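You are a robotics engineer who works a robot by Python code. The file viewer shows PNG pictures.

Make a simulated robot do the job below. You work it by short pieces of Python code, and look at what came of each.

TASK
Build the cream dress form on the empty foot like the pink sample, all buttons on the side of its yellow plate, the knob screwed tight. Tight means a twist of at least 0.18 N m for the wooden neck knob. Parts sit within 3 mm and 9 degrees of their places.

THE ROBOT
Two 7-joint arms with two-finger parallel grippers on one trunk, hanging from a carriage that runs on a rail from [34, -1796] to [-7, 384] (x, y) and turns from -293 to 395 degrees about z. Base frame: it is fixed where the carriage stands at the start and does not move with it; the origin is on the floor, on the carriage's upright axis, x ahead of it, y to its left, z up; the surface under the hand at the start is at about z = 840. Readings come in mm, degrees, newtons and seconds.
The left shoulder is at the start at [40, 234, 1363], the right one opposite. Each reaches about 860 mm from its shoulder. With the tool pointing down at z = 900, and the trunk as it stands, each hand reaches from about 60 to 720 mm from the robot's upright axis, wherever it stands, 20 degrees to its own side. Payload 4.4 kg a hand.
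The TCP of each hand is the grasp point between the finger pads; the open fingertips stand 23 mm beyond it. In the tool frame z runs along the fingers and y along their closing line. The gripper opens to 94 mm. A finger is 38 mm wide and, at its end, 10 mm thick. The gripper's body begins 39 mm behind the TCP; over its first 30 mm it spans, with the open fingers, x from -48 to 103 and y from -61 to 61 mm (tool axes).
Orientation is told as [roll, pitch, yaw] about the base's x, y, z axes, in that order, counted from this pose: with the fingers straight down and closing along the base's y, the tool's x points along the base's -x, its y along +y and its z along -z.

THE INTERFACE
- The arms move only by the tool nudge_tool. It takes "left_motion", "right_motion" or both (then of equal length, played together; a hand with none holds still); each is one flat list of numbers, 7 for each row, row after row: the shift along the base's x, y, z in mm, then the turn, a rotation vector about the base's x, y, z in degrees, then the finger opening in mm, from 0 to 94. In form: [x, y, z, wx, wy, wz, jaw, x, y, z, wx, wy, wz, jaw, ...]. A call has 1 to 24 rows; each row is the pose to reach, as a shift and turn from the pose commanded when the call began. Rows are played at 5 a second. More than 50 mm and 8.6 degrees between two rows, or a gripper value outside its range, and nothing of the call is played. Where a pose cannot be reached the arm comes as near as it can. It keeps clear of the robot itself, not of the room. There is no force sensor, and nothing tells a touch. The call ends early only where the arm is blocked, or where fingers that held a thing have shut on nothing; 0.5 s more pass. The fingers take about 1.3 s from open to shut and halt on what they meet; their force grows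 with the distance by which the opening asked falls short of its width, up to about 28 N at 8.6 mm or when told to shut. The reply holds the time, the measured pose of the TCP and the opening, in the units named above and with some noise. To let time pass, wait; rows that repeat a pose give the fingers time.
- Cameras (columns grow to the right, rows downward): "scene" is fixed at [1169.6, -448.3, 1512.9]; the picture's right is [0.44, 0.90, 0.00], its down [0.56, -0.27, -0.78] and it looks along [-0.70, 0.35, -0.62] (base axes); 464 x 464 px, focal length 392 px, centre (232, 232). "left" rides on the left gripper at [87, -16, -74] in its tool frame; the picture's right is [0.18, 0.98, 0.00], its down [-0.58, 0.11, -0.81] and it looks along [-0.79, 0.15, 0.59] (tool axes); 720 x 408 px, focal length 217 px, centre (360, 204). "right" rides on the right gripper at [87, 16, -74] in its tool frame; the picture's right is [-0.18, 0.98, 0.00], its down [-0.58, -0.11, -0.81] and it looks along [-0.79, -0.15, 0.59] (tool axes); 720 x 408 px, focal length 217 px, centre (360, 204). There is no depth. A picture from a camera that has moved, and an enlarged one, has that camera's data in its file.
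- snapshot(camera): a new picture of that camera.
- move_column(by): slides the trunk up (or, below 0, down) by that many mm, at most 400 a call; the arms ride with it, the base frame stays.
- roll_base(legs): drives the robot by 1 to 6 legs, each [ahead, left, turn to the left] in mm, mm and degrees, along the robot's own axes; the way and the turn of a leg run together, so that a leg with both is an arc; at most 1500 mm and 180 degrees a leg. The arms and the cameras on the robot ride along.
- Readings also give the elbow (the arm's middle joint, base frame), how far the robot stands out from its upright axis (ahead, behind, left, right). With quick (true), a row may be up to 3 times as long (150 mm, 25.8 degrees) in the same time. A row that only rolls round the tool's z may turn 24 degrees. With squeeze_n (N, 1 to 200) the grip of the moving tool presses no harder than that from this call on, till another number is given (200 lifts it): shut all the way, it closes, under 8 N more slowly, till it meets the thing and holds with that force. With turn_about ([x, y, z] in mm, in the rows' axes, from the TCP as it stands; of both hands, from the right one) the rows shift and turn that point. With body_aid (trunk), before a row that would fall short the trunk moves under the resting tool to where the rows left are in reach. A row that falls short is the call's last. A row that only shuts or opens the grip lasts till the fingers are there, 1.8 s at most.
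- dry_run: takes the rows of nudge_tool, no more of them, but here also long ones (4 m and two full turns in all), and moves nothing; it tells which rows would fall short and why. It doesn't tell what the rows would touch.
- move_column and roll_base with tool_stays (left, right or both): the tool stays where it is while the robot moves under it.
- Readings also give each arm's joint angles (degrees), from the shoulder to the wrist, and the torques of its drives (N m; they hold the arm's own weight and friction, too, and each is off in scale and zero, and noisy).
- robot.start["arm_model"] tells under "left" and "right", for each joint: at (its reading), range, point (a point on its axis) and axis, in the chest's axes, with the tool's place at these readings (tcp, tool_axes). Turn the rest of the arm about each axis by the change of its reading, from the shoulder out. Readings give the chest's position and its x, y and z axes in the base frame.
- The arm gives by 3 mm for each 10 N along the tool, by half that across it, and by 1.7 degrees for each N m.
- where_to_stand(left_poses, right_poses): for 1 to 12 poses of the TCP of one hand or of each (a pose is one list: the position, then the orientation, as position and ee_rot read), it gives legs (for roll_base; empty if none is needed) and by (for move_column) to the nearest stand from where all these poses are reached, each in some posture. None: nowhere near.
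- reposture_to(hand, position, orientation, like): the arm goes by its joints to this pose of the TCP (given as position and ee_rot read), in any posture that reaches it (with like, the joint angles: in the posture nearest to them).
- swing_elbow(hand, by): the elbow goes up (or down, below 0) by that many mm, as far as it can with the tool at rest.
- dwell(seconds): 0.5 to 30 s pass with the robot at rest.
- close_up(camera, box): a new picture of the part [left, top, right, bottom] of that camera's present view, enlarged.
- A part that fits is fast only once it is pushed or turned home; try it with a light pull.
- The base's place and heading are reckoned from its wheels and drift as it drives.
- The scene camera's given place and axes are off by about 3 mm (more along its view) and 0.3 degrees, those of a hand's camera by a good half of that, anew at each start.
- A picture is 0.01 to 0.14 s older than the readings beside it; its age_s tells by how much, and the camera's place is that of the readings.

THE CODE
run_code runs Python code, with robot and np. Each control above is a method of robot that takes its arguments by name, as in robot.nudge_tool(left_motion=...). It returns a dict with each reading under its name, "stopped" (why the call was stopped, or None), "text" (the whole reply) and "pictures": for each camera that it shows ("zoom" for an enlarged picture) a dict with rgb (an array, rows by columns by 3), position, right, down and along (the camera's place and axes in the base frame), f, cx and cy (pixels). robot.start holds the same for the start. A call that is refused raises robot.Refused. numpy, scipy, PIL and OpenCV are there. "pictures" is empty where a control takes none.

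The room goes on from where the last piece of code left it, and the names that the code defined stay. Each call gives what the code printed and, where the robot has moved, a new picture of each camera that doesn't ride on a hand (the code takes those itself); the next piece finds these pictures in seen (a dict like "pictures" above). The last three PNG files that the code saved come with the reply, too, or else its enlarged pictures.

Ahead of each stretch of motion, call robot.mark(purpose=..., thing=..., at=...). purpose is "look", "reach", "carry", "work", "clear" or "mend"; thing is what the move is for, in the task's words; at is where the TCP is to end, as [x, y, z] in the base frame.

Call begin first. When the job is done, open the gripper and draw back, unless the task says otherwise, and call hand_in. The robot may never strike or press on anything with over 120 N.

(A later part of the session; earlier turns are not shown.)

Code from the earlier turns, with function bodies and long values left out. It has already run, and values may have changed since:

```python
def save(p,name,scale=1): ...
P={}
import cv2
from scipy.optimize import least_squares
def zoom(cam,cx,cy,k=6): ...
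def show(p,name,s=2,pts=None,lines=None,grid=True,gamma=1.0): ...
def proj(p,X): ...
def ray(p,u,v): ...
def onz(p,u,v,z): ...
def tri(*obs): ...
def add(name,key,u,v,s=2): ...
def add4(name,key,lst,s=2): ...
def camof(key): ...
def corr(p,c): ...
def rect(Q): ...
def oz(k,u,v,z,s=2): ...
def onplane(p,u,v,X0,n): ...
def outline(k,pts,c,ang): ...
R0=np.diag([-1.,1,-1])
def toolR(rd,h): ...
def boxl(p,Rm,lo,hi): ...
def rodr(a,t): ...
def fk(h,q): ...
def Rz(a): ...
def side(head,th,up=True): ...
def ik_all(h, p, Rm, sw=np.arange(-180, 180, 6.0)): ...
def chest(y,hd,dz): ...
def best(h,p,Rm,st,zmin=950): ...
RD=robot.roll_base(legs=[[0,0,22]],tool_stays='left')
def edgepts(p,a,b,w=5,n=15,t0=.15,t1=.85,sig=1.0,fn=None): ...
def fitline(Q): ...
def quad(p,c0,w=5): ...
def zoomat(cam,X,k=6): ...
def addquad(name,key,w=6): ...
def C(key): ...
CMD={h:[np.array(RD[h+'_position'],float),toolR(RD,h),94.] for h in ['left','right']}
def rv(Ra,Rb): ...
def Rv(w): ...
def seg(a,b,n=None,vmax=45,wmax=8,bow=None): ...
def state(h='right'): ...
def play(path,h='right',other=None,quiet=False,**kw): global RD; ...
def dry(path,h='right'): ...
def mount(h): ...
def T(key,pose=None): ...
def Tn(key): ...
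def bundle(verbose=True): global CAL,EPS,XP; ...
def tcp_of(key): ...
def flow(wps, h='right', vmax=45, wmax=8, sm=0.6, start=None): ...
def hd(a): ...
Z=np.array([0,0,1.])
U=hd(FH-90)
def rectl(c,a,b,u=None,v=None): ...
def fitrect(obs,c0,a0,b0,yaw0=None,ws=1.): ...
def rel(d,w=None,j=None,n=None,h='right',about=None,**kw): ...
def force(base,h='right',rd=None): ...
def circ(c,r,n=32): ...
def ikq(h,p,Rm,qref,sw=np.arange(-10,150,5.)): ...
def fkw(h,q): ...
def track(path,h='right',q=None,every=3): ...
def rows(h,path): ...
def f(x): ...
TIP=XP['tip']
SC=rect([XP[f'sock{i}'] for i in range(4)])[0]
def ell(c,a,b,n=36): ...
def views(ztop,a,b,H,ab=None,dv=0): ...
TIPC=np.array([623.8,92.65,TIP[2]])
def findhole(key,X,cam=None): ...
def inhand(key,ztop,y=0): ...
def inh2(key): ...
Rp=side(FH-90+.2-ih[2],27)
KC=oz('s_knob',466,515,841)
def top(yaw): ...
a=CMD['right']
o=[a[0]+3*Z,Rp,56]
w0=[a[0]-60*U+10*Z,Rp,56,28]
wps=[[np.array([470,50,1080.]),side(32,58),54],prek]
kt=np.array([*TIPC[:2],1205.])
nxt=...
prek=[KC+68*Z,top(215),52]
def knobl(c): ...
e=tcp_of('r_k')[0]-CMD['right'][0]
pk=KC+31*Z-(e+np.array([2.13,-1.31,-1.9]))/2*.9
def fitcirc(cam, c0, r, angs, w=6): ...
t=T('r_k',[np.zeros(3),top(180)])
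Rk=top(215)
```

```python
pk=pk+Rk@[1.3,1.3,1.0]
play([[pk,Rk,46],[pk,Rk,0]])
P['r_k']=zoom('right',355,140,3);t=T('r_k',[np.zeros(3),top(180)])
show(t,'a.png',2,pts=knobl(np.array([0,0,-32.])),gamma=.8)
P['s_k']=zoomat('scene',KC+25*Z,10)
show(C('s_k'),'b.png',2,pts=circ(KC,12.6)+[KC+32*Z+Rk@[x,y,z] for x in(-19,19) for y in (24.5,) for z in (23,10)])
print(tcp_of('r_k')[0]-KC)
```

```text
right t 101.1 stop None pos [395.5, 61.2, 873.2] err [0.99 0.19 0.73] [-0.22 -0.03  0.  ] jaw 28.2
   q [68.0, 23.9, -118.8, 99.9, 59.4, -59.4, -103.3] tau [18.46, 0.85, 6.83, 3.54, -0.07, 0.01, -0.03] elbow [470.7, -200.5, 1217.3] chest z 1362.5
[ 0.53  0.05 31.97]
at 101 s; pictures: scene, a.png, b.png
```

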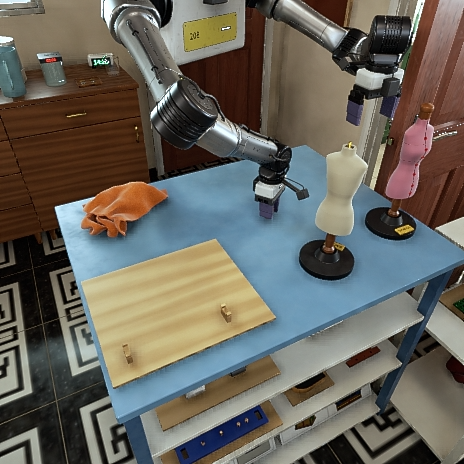

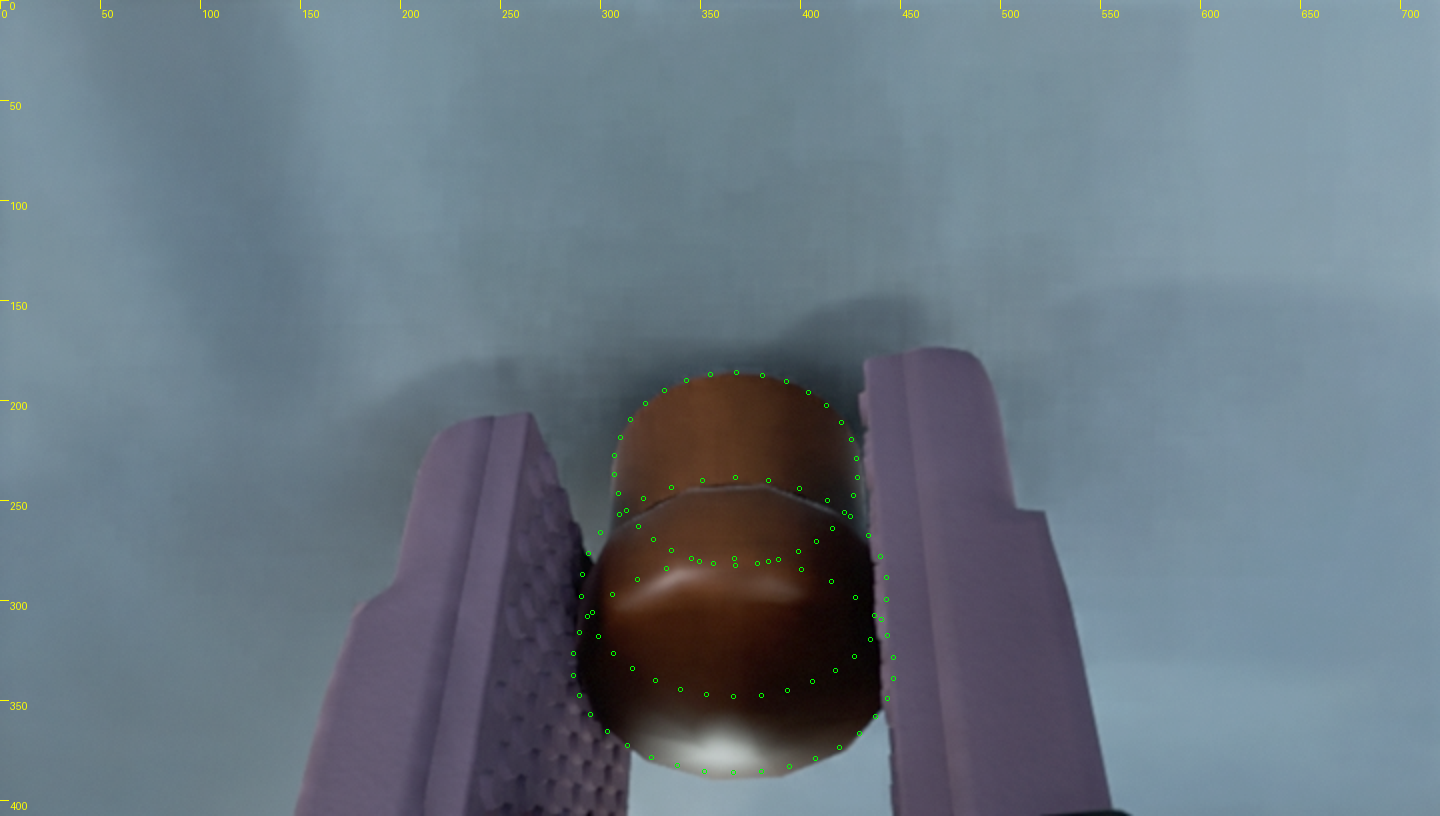

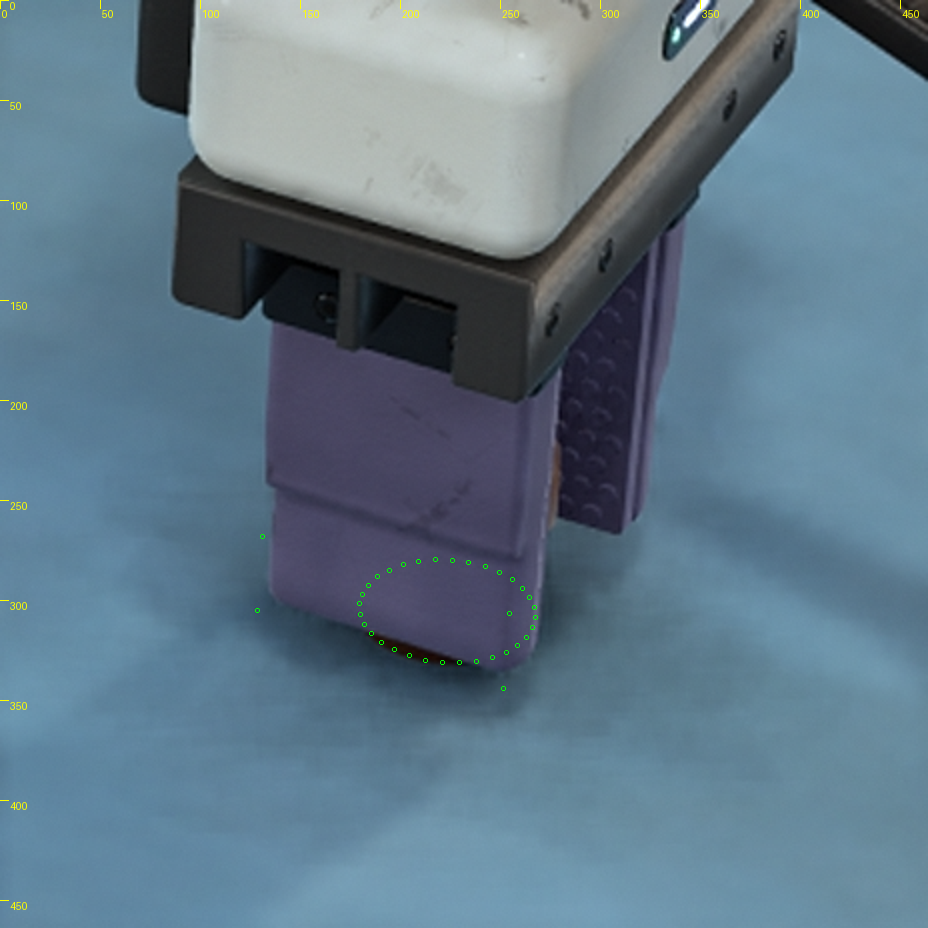

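```python
kt=np.array([*TIPC[:2],TIP[2]+32+8])
robot.mark(purpose='carry',thing='wooden neck knob',at=[float(x) for x in kt-8*Z])
Y0=255
path=flow([[pk+30*Z,Rk,0,18],[np.array([480,30,1130.]),top(222),0],[kt+[-55,-30,14],top(242),0],[kt+10*Z,top(Y0),0,30],[kt,top(Y0),0,8]])
dry(path);play(path)
def kviews():
    c=np.array([TIP[0],TIP[1],RD['right_position'][2]-32])
    P['r_k']=zoomat('right',TIP,4);P['s_k']=zoomat('scene',TIP+5*Z,10);P['l_k']=zoomat('left',TIP+5*Z,5)
    for k,n in [('r_k','a'),('s_k','b'),('l_k','c')]: show(C(k),n+'.png',2,pts=circ(c,12.6)+circ(TIP-9.7*Z,13.5)+[TIP],gamma=.7)
kviews()
```

```text
right hand would fall short: row 12, 13, 14 (row 12: joint 7 at its end (1 is at the shoulder); short by 4.0 mm and 1.0 degrees; another posture of the arm reaches the last pose; with body_aid the robot looks for a place from which the rows are in reach)
time: 104.1
left_position: [507.3, 254.2, 1163.1]
left_ee_rot: [-0.1, 0.0, 0.0]
left_grip_width: 93.9
left_joint angles: [63.6, 12.8, -55.8, 85.0, 59.6, -112.5, 36.1]
left_joint torques: [15.68, -2.05, 8.13, 4.28, 0.18, -0.1, 0.06]
left_elbow: [246.4, 410.4, 1215.7]
right_position: [602.1, 80.8, 1215.7]
right_ee_rot: [0.0, 0.2, -110.3]
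right_grip_width: 28.2
right_joint angles: [93.7, 30.7, -93.6, 85.8, 93.3, -88.4, -172.7]
right_joint torques: [24.25, 0.38, 8.91, 0.36, -0.13, 0.14, 0.02]
right_elbow: [500.0, -228.9, 1385.1]
right hand out of reach, approached as far as the arm can: row 12 (row 12: joint 7 at its end (1 is at the shoulder); short by 5.0 mm and 1.0 degrees)
right joints allow a turn about the tool's z of: [340.0, 0.0]
trunk travel left (down, up): [-500.0, 270.0]
robot x, y, heading: [-1.2, -1.8, 21.6]
stands out: [689.0, 94.0, 372.0, 471.0]
chest position: [-0.6, -1.6, 1364.6]
chest axes: [[0.9278, 0.3731, -0.0002], [-0.3731, 0.9278, 0.0], [0.0002, 0.0001, 1.0]]
right t 104.1 stop None pos [602.1, 80.8, 1215.7] err [-21.7  -11.85   9.81] [ 0.19 -0.06 -5.3 ] jaw 28.2
   q [93.7, 30.7, -93.6, 85.8, 93.3, -88.4, -172.7] tau [24.25, 0.38, 8.91, 0.36, -0.13, 0.14, 0.02] elbow [500.0, -228.9, 1385.1] chest z 1364.6
Traceback (most recent call last):
  File "code73", line 6, in <module>
    dry(path);play(path)
              ~~~~^^^^^^
  File "code17", line 47, in play
    print(RD['text']);state(h);raise RuntimeError('stopped')
                               ^^^^^^^^^^^^^^^^^^^^^^^^^^^^^
RuntimeError: stopped
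at 104 s; pictures: scene
```

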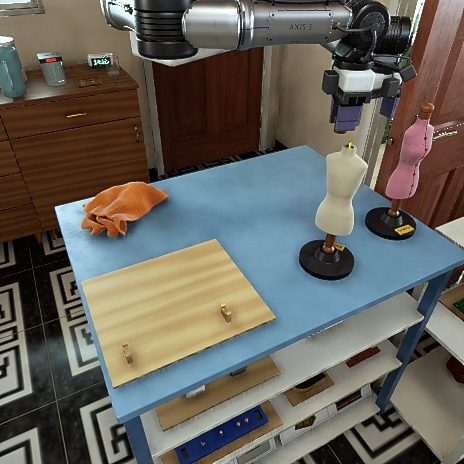

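```python
print(path[11][0],rv(path[11][1],toolR(RD,'right')))
CMD['right']=[np.array(RD['right_position'],float),toolR(RD,'right'),0]
Y0=240
play(flow([[kt+8*Z,top(Y0),0,14],[kt+2*Z,top(Y0),0,6]]))
kviews();print(tcp_of('r_k')[0]-CMD['right'][0],rv(tcp_of('r_k')[1],CMD['right'][1]))
```

```text
[ 604.62   82.19 1216.71] [-0.19  0.07  0.77]
right t 105.1 stop None pos [623.6, 93.4, 1208.7] err [-0.2   0.75  0.81] [-0.4   0.11 -0.2 ] jaw 28.2
   q [92.8, 27.6, -93.7, 79.0, 92.9, -88.4, -166.6] tau [24.52, 0.66, 8.94, 0.52, -0.16, 0.12, 0.0] elbow [499.4, -209.2, 1379.9] chest z 1364.7
Traceback (most recent call last):
  File "code74", line 6, in <module>
    kviews();print(tcp_of('r_k')[0]-CMD['right'][0],rv(tcp_of('r_k')[1],CMD['right'][1]))
    ^^^^^^
NameError: name 'kviews' is not defined
at 105 s; pictures: scene
```

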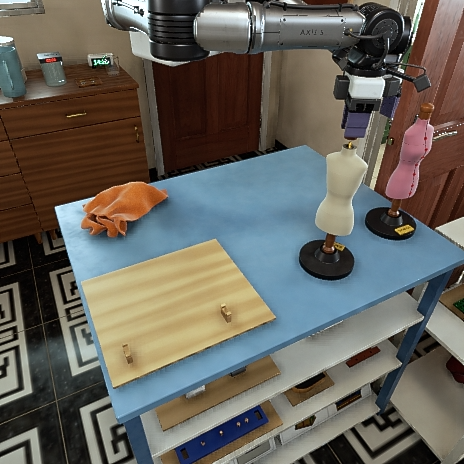

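```python
def kviews():
    c=np.array([TIP[0],TIP[1],RD['right_position'][2]-32])
    P['r_k']=zoomat('right',TIP,4);P['s_k']=zoomat('scene',TIP+5*Z,10);P['l_k']=zoomat('left',TIP+5*Z,5)
    for k,n in [('r_k','a'),('s_k','b'),('l_k','c')]: show(C(k),n+'.png',2,pts=circ(c,12.6)+circ(TIP-9.7*Z,13.5)+[TIP],gamma=.7)
kviews();print(tcp_of('r_k')[0]-CMD['right'][0],rv(tcp_of('r_k')[1],CMD['right'][1]))
```

```text
[-0.82 -0.36 -0.37] [-0.3   0.07 -0.17]
at 105 s; pictures: a.png, b.png, c.png
```

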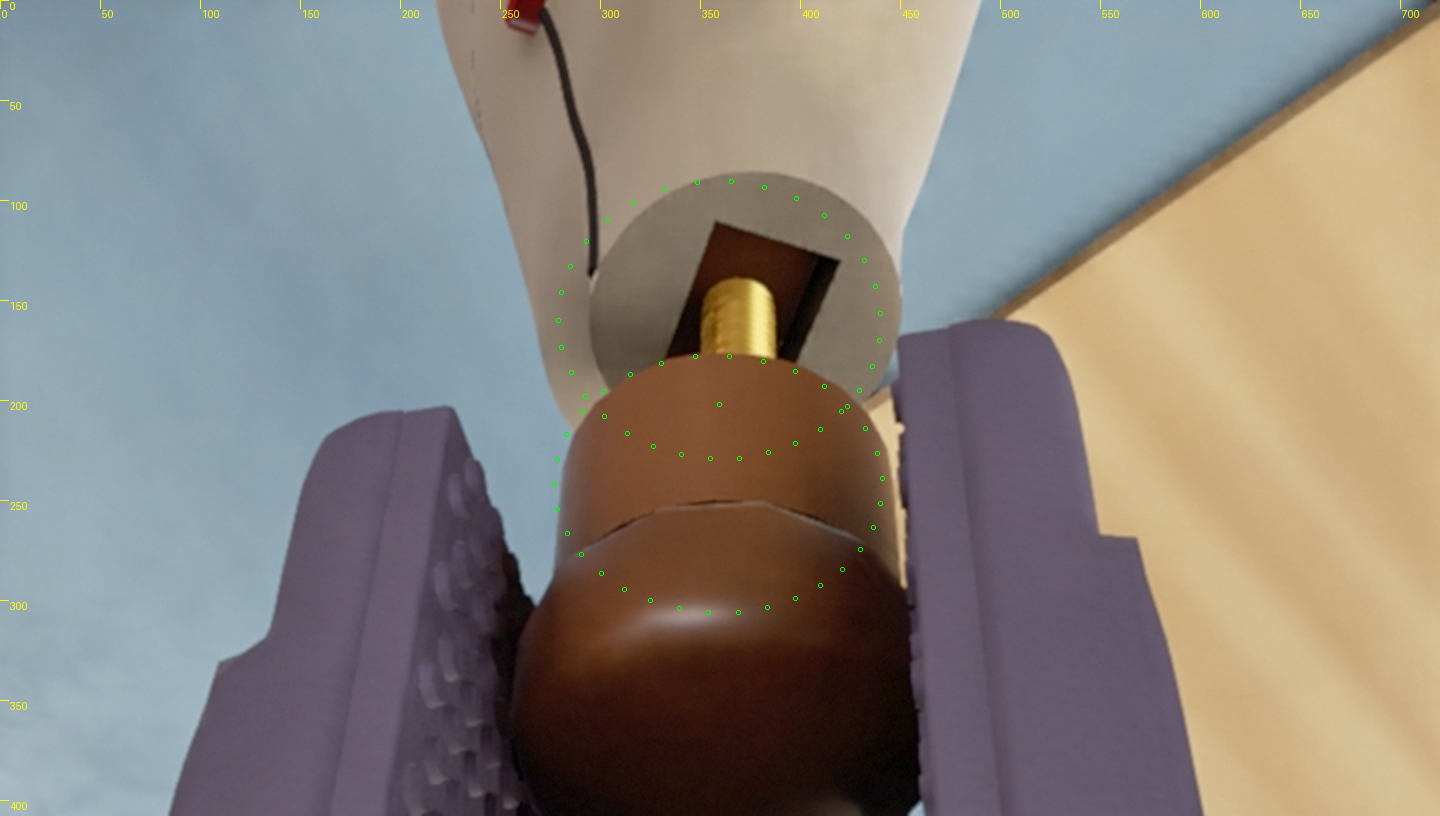

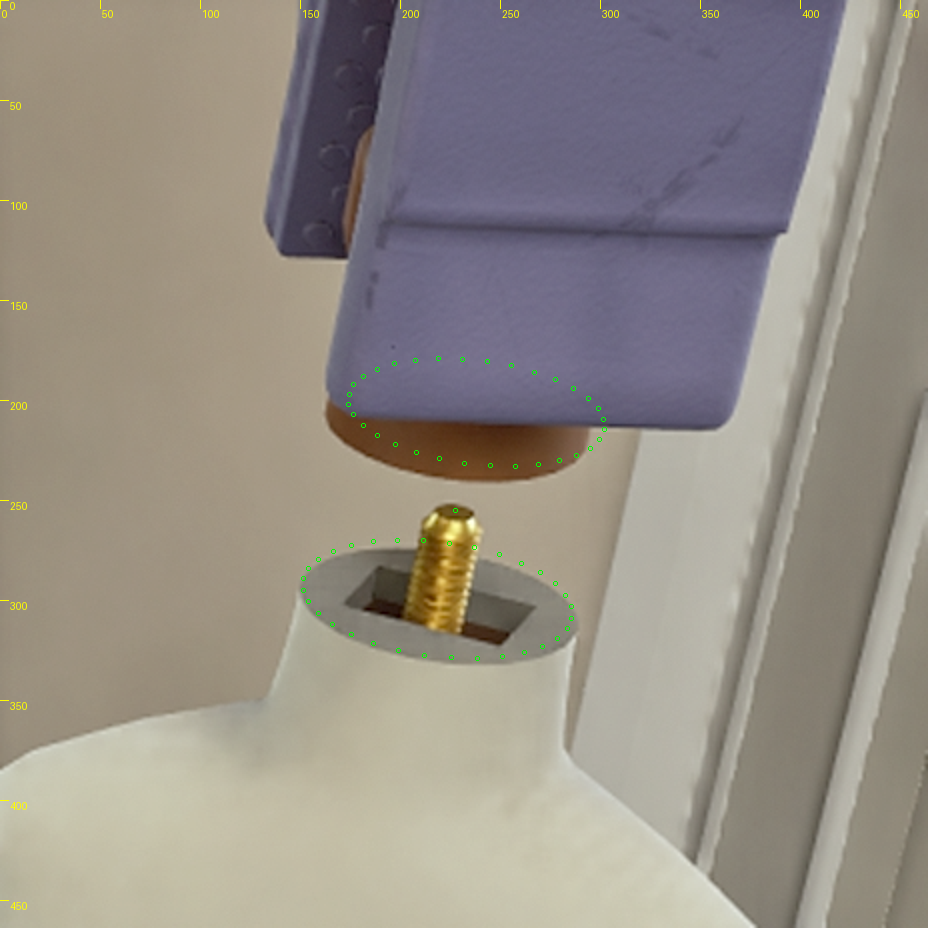

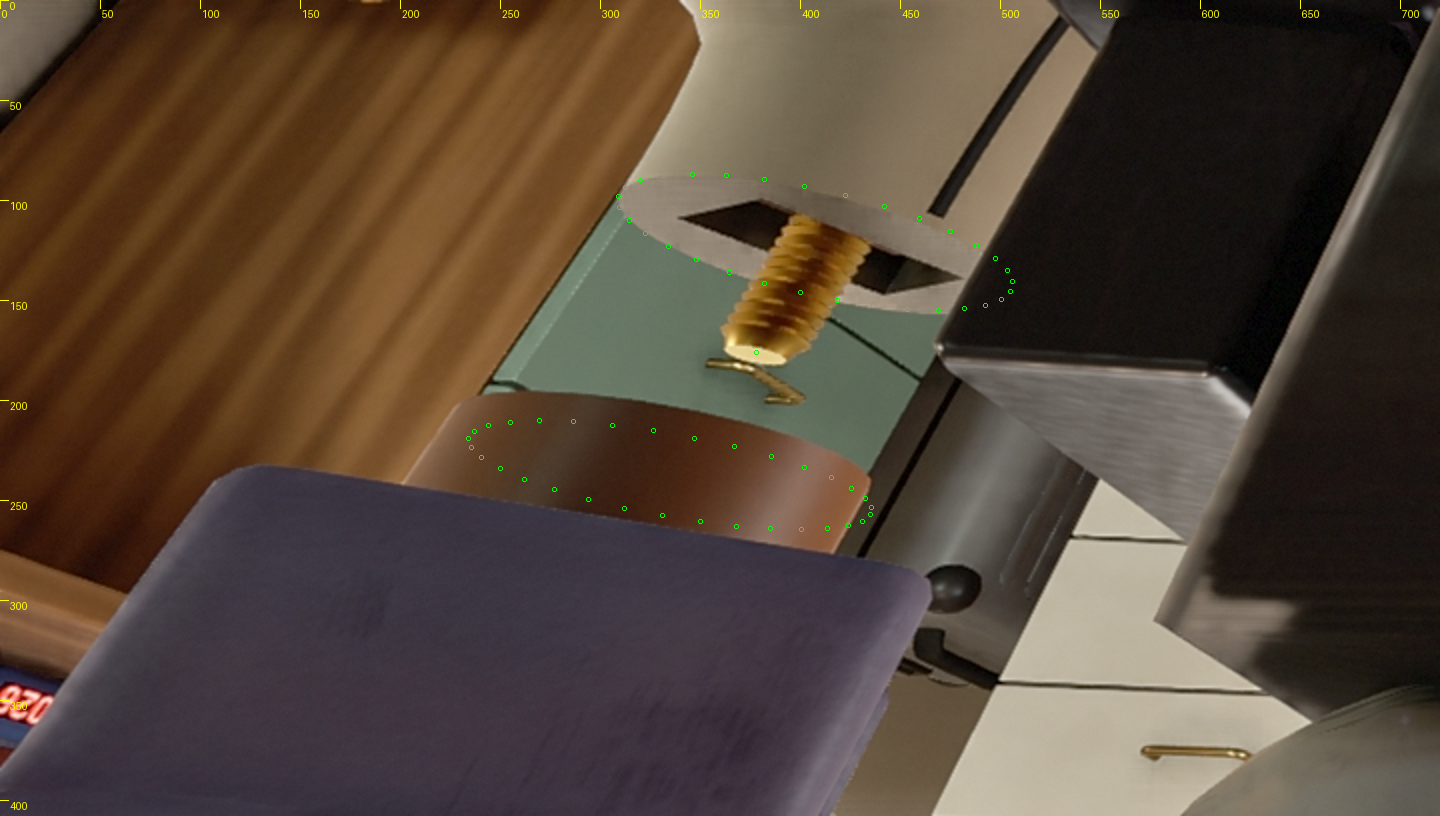

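```python
cs,cl=C('s_k'),C('l_k')
tp,e=tri((cs,454/2,513/2),(cl,755/2,355/2));print(tp,e)
ob=[(cs,q) for q in [(327,415),(345,440),(400,468),(480,481),(540,474),(575,457),(589,437)]]+[(cl,q) for q in [(455,402),(490,392),(560,392),(660,403),(760,425),(830,452),(870,481)]]
def cf(x):
    ring=np.array(circ(x[:3],x[3],720));return [cv2.pointPolygonTest(proj(c,ring).astype(np.float32),(q[0]/2,q[1]/2),True) for c,q in ob]
s=least_squares(cf,[*tp+9*Z,13],diff_step=1e-4);print(s.x,s.x[:3]-tp,s.fun)
h_=s.x[2]-tp[2]
t=T('r_k',[np.zeros(3),toolR(RD,'right')])
print('stud rel. TCP',onz(t,738/2,311/2,-32-h_-13.5),[onz(t,u/2,v/2,-32-h_-13.5) for u,v in [(738,278),(701,320),(776,318)]])
print('neck',fitcirc(t,np.array([1.5,0,-32-h_-9.7]),13.7,np.arange(-20,140,8),8),'knob',fitcirc(t,np.array([0,0,-32.]),13,np.arange(0,120,8),6))
```

```text
[ 623.45   92.57 1165.95] [0.11 0.11]
[ 621.51   92.23 1174.99   12.98] [-1.94 -0.34  9.04] [ 0.29  0.12 -0.73 -0.83  0.21  1.34  0.05 -0.32  0.34  0.75  0.08 -0.49  0.18 -0.66]
stud rel. TCP [  0.92  -0.64 -54.54] [array([  3.  ,   1.77, -54.54]), array([ -2.06,   0.75, -54.54]), array([  2.93,  -3.29, -54.54])]
neck [ 2.77  0.37 13.01] knob [ 0.09 -0.34 12.73]
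at 105 s; pictures: none, as the robot has not moved
```

```python
CMD['right'][1]=Rv([-.35,.09,0])@CMD['right'][1]
KA=CMD['right'][0]+[1.5,.4,0];zc=KA[2]-9.0;print(KA,zc)
def kp(z): return np.array([KA[0],KA[1],z])
play([[kp(zc+5),top(Y0),0],[kp(zc+1.5),top(Y0),0]]);B0=RD
P['l_k0']=zoomat('left',TIP+5*Z,5)
play([[kp(zc-1),top(Y0),0],[kp(zc-3.5),top(Y0),0]]);print('F',force(B0))
def kviews():
    c=np.array([tp[0],tp[1],tp[2]+CMD['right'][0][2]-zc])
    P['r_k']=zoom('right',355,125,4);P['s_k']=zoomat('scene',TIP+5*Z,10);P['l_k']=zoomat('left',TIP+5*Z,5)
    for k,n in [('r_k','a'),('s_k','b'),('l_k','c')]: show(C(k),n+'.png',2,pts=circ(c,13)+circ(tp-9.7*Z,13.5),gamma=.7)
kviews()
```

```text
[ 625.3    93.05 1207.89] 1198.89344692895
right t 105.8 stop None pos [625.0, 92.7, 1200.0] err [-0.3  -0.35 -0.39] [ 0.12 -0.19 -0.1 ] jaw 28.2
   q [92.1, 27.9, -93.8, 79.3, 92.2, -87.4, -166.6] tau [24.42, 0.58, 8.63, 0.27, -0.07, 0.08, -0.06] elbow [499.3, -208.9, 1373.3] chest z 1364.7
right t 106.4 stop None pos [624.1, 92.1, 1197.8] err [-1.2  -0.95  2.41] [ 0.21 -0.24 -0.1 ] jaw 28.2
   q [91.9, 28.0, -93.8, 79.4, 92.0, -87.3, -166.6] tau [20.96, 0.88, 7.2, 0.42, -0.18, 0.13, -0.06] elbow [500.4, -208.9, 1372.1] chest z 1364.8
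F [ 0.54  0.21 -5.07]
at 106 s; pictures: scene, a.png, b.png, c.png
```

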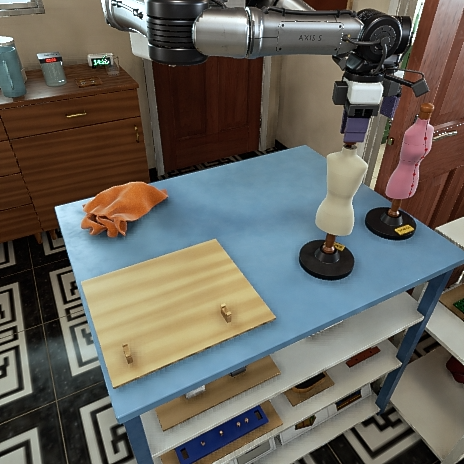

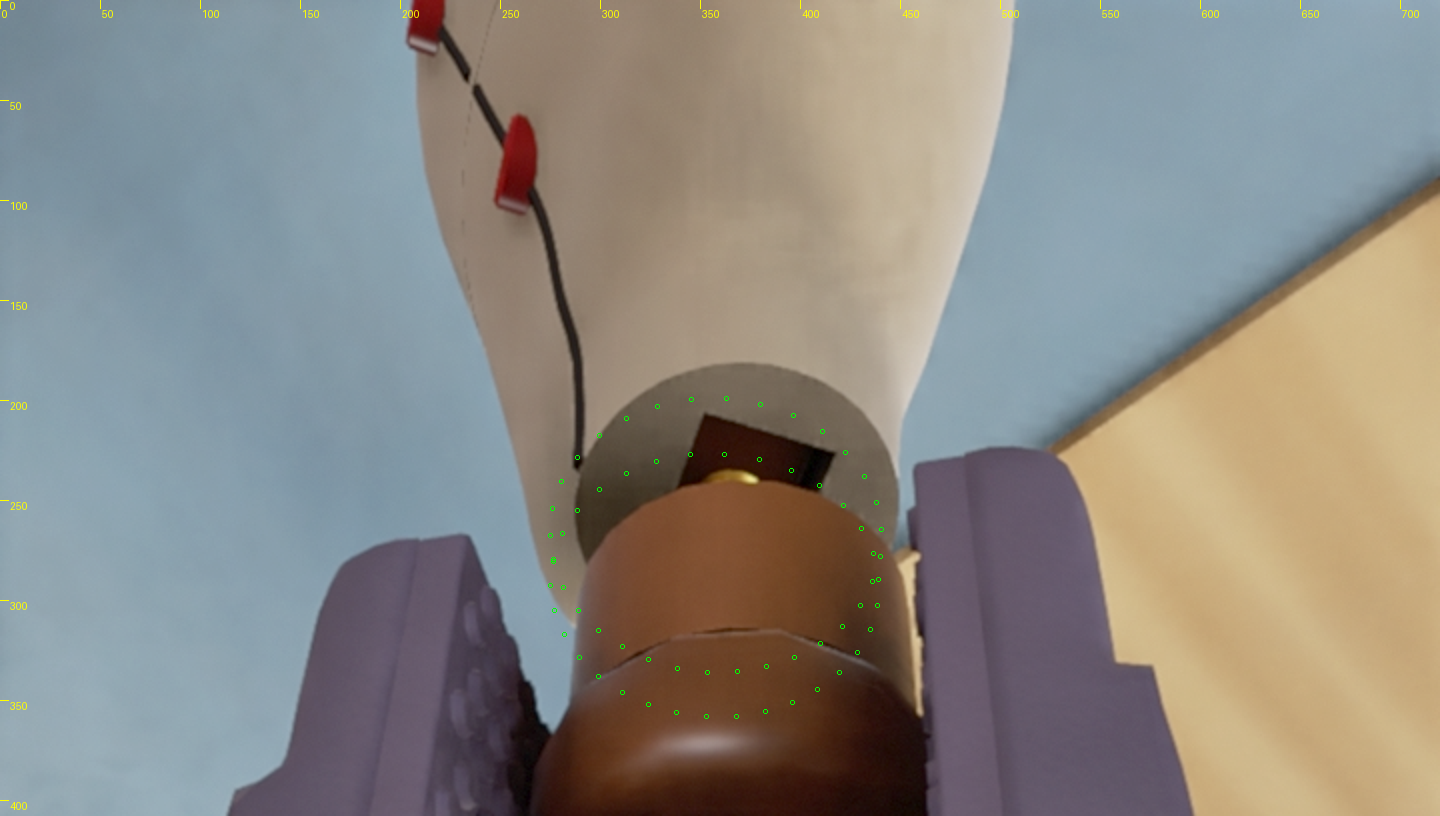

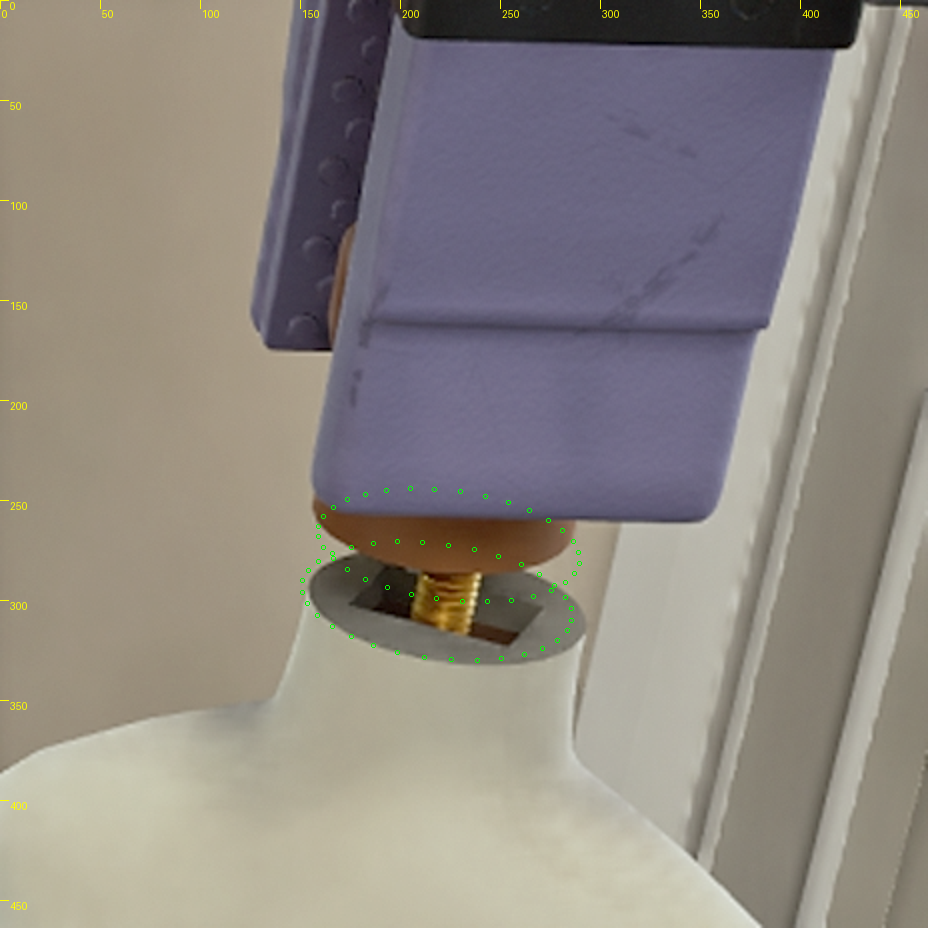

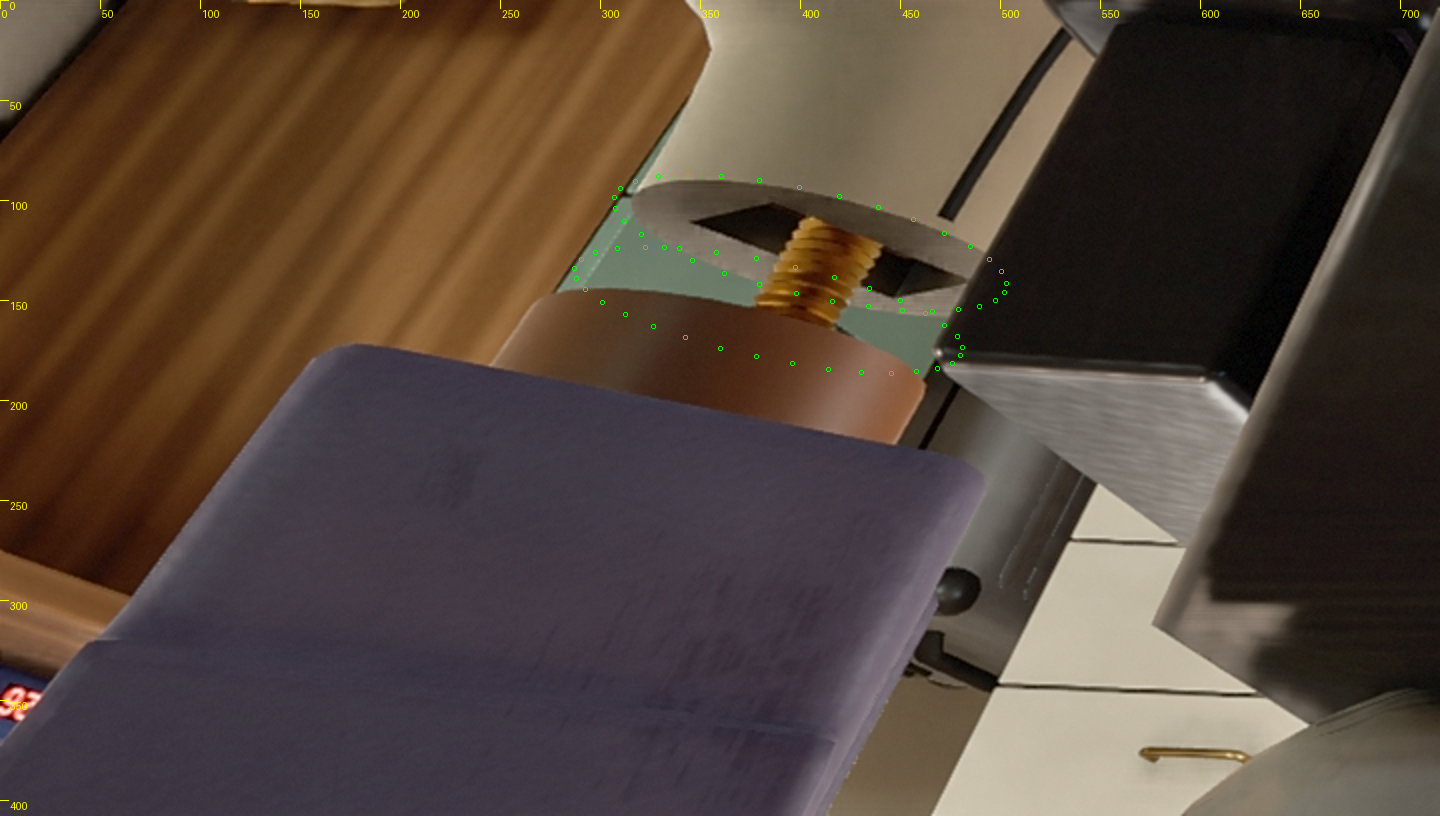

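```python
def cfit(ob,x0):
    def cf(x):
        ring=np.array(circ(x[:3],x0[3],720));return [cv2.pointPolygonTest(proj(c,ring).astype(np.float32),(q[0]/2,q[1]/2),True) for c,q in ob]
    s=least_squares(cf,x0[:3],diff_step=1e-4);return s.x,np.abs(s.fun).max()
def Cl(key):
    q=dict(P[key])
    for k in ['position','right','down','along']: q[k]=cl[k]
    return q
cs2,cl2=C('s_k'),Cl('l_k')
kb,e=cfit([(cs2,q) for q in [(313,505),(332,532),(390,560),(470,573),(525,566),(560,550),(575,530)]]+[(cl2,q) for q in [(543,298),(580,289),(640,289),(730,300),(830,326),(890,354),(925,386)]],[*tp,13]);print(kb-tp,e)
nb,e=cfit([(cs2,q) for q in [(308,590),(330,620),(400,653),(490,664),(560,652),(586,622),(570,592),(340,560)]]+[(cl2,q) for q in [(632,203),(660,186),(720,180),(800,187),(880,205),(950,230),(680,248),(740,274),(900,315)]],[*tp-9.7*Z,13.6]);print(nb-tp,e)
show(Cl('l_k0'),'a.png',2,pts=circ(tp+1.5*Z,13)+circ(tp-9.7*Z,13.5),gamma=.7)
```

```text
[-0.67 -1.04 -0.23] 1.1329482187186264
[  0.36   1.08 -10.19] 1.990665040597784
at 106 s; pictures: a.png
```

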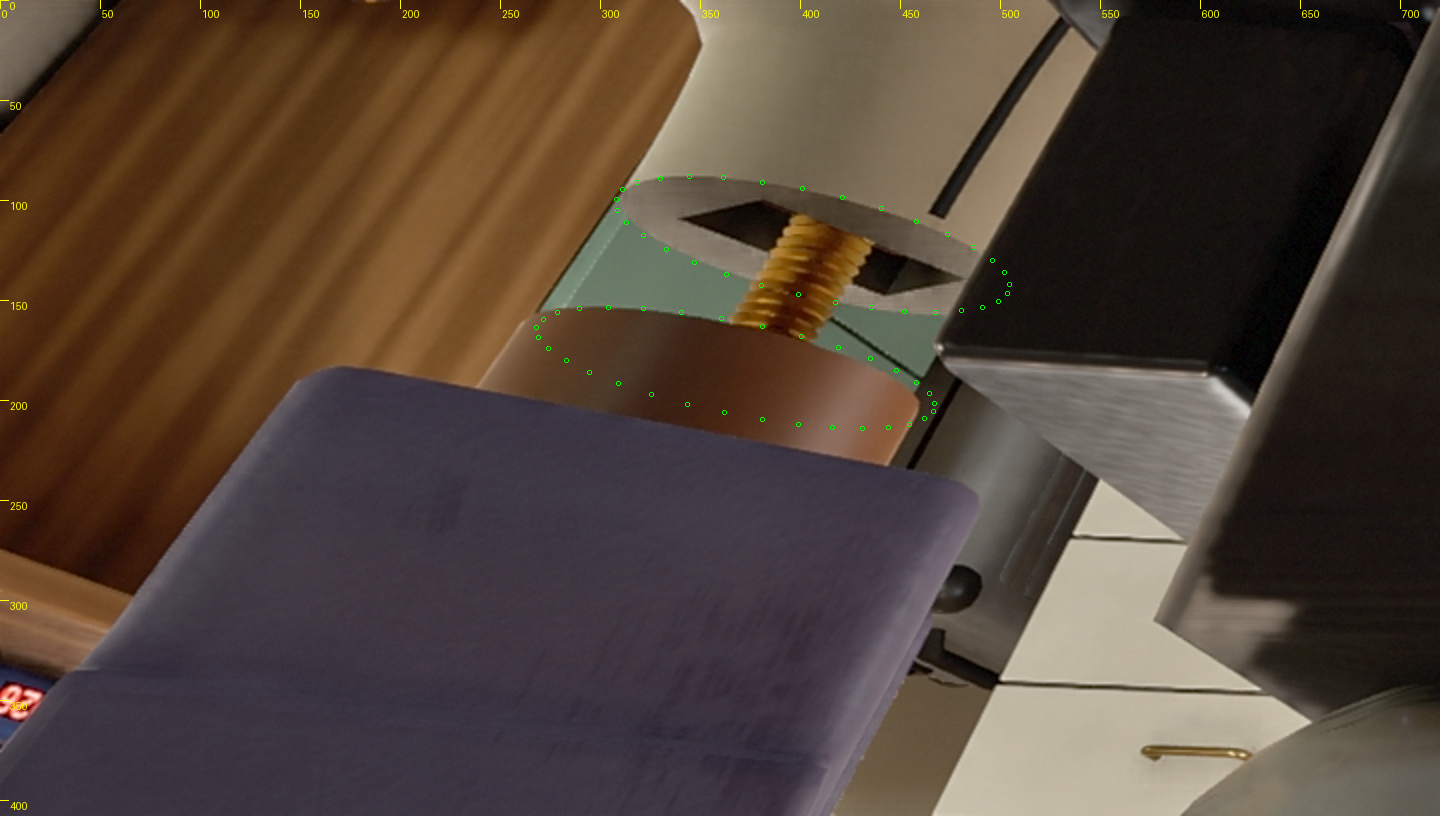

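```python
KA0=KA.copy();KA=KA+[.7,1.0,0]
play([[np.array([KA0[0]+.3,KA0[1]+.5,zc+.5]),top(Y0),0],[kp(zc+1.5),top(Y0),0]]);B0=RD
kviews();show(Cl('l_k'),'c.png',2,pts=circ(tp+1.5*Z,13)+circ(tp-9.7*Z,13.5),gamma=.7)
```

```text
right t 107.1 stop None pos [624.6, 92.3, 1200.7] err [-1.4  -1.75  0.31] [ 0.12 -0.19 -0.1 ] jaw 28.2
   q [92.0, 27.7, -93.6, 78.9, 92.2, -87.6, -166.8] tau [24.98, -0.27, 8.77, 0.12, 0.01, -0.08, 0.0] elbow [498.0, -209.1, 1375.5] chest z 1364.7
at 107 s; pictures: scene, a.png, b.png, c.png
```

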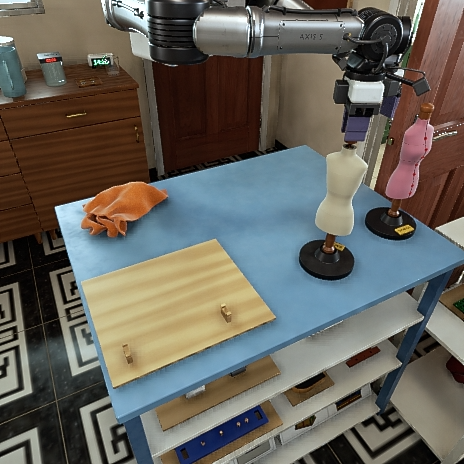

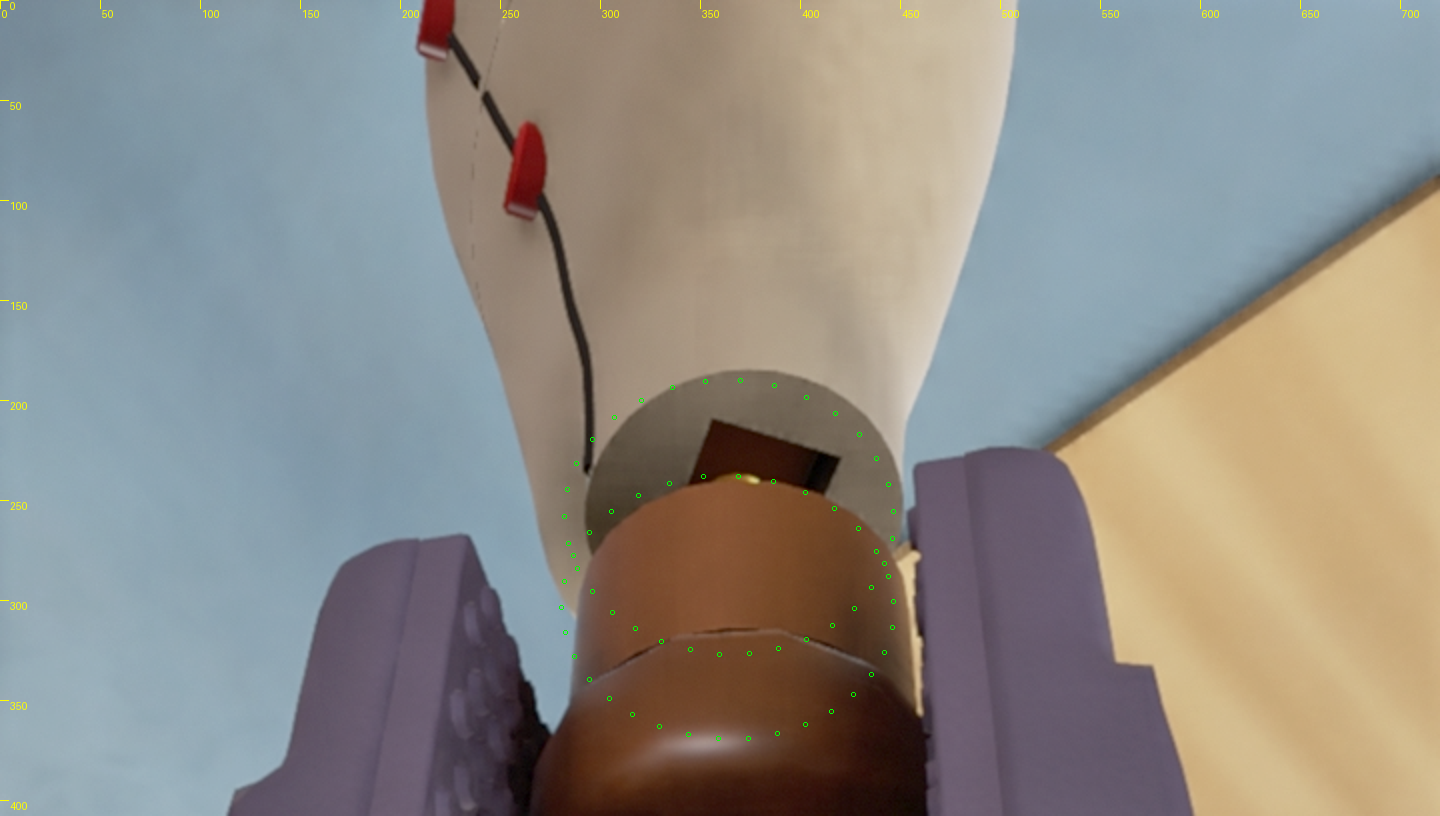

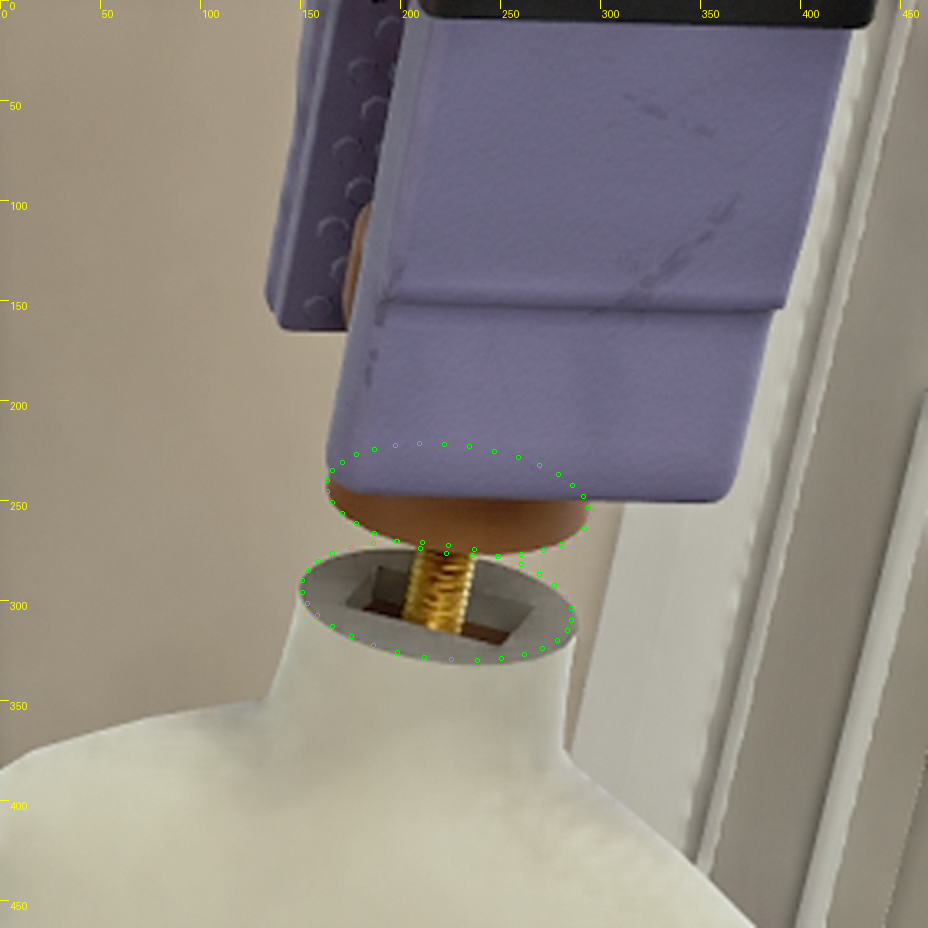

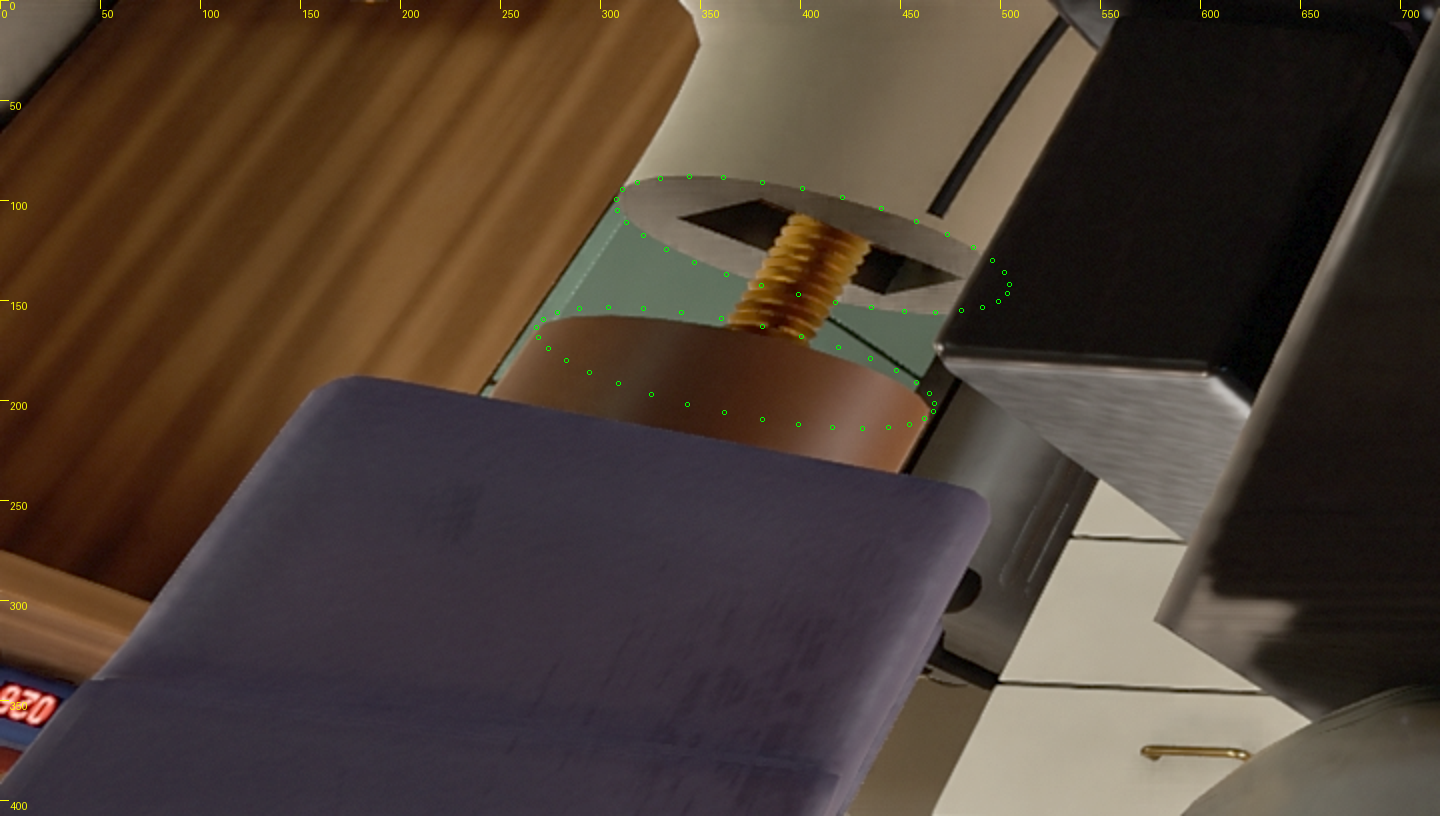

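```python
t=T('r_k',[np.zeros(3),top(Y0)])
kb,e=cfit([(C('s_k'),q) for q in [(327,488),(400,541),(490,555),(560,543),(590,512)]]+[(Cl('l_k'),q) for q in [(540,324),(610,315),(700,322),(810,346),(880,374),(928,410)]],[*tp,13]);print(kb-tp,e)
zz=-32-(kb[2]-tp[2])-9.9
c1,c2=onz(t,712/2,419/2,zz),onz(t,841/2,457/2,zz);print('neck hole centre rel TCP',(c1+c2)/2-8.4*U,np.linalg.norm(c1-c2))
print('neck',fitcirc(t,np.array([0,0,zz]),13.6,np.arange(-20,140,8),8),'knob',fitcirc(t,np.array([0,0,-32.]),13,np.arange(0,120,8),6))
print('stud near edge',onz(t,738/2,473/2,zz-3.6)-3*hd(50))
```

```text
[ 0.4  -0.47  1.96] 0.6260532902539416
neck hole centre rel TCP [  0.04  -0.02 -43.86] 10.657511577516951
neck [ 0.72  0.43 13.03] knob [ 0.13 -0.11 12.75]
stud near edge [ -0.78  -0.43 -47.46]
at 107 s; pictures: none, as the robot has not moved
```

```python
KA=KA+[0,.3,0]
play([[kp(zc-.5),top(Y0),0],[kp(zc-2),top(Y0),0],[kp(zc-3.5),top(Y0),0]]);print('F',force(B0))
kviews();show(Cl('l_k'),'c.png',2,pts=circ(tp-3.5*Z,13)+circ(tp-9.7*Z,13.5),gamma=.7)
```

```text
right t 108.0 stop None pos [624.7, 92.7, 1195.8] err [-1.3  -1.65  0.41] [ 0.17 -0.1  -0.1 ] jaw 28.2
   q [91.6, 27.7, -93.7, 78.9, 91.9, -87.2, -166.8] tau [24.75, 0.11, 8.73, 0.54, -0.08, 0.07, -0.02] elbow [501.2, -207.1, 1372.3] chest z 1364.7
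F [ 0.48  0.7  -0.57]
at 108 s; pictures: scene, a.png, b.png, c.png
```

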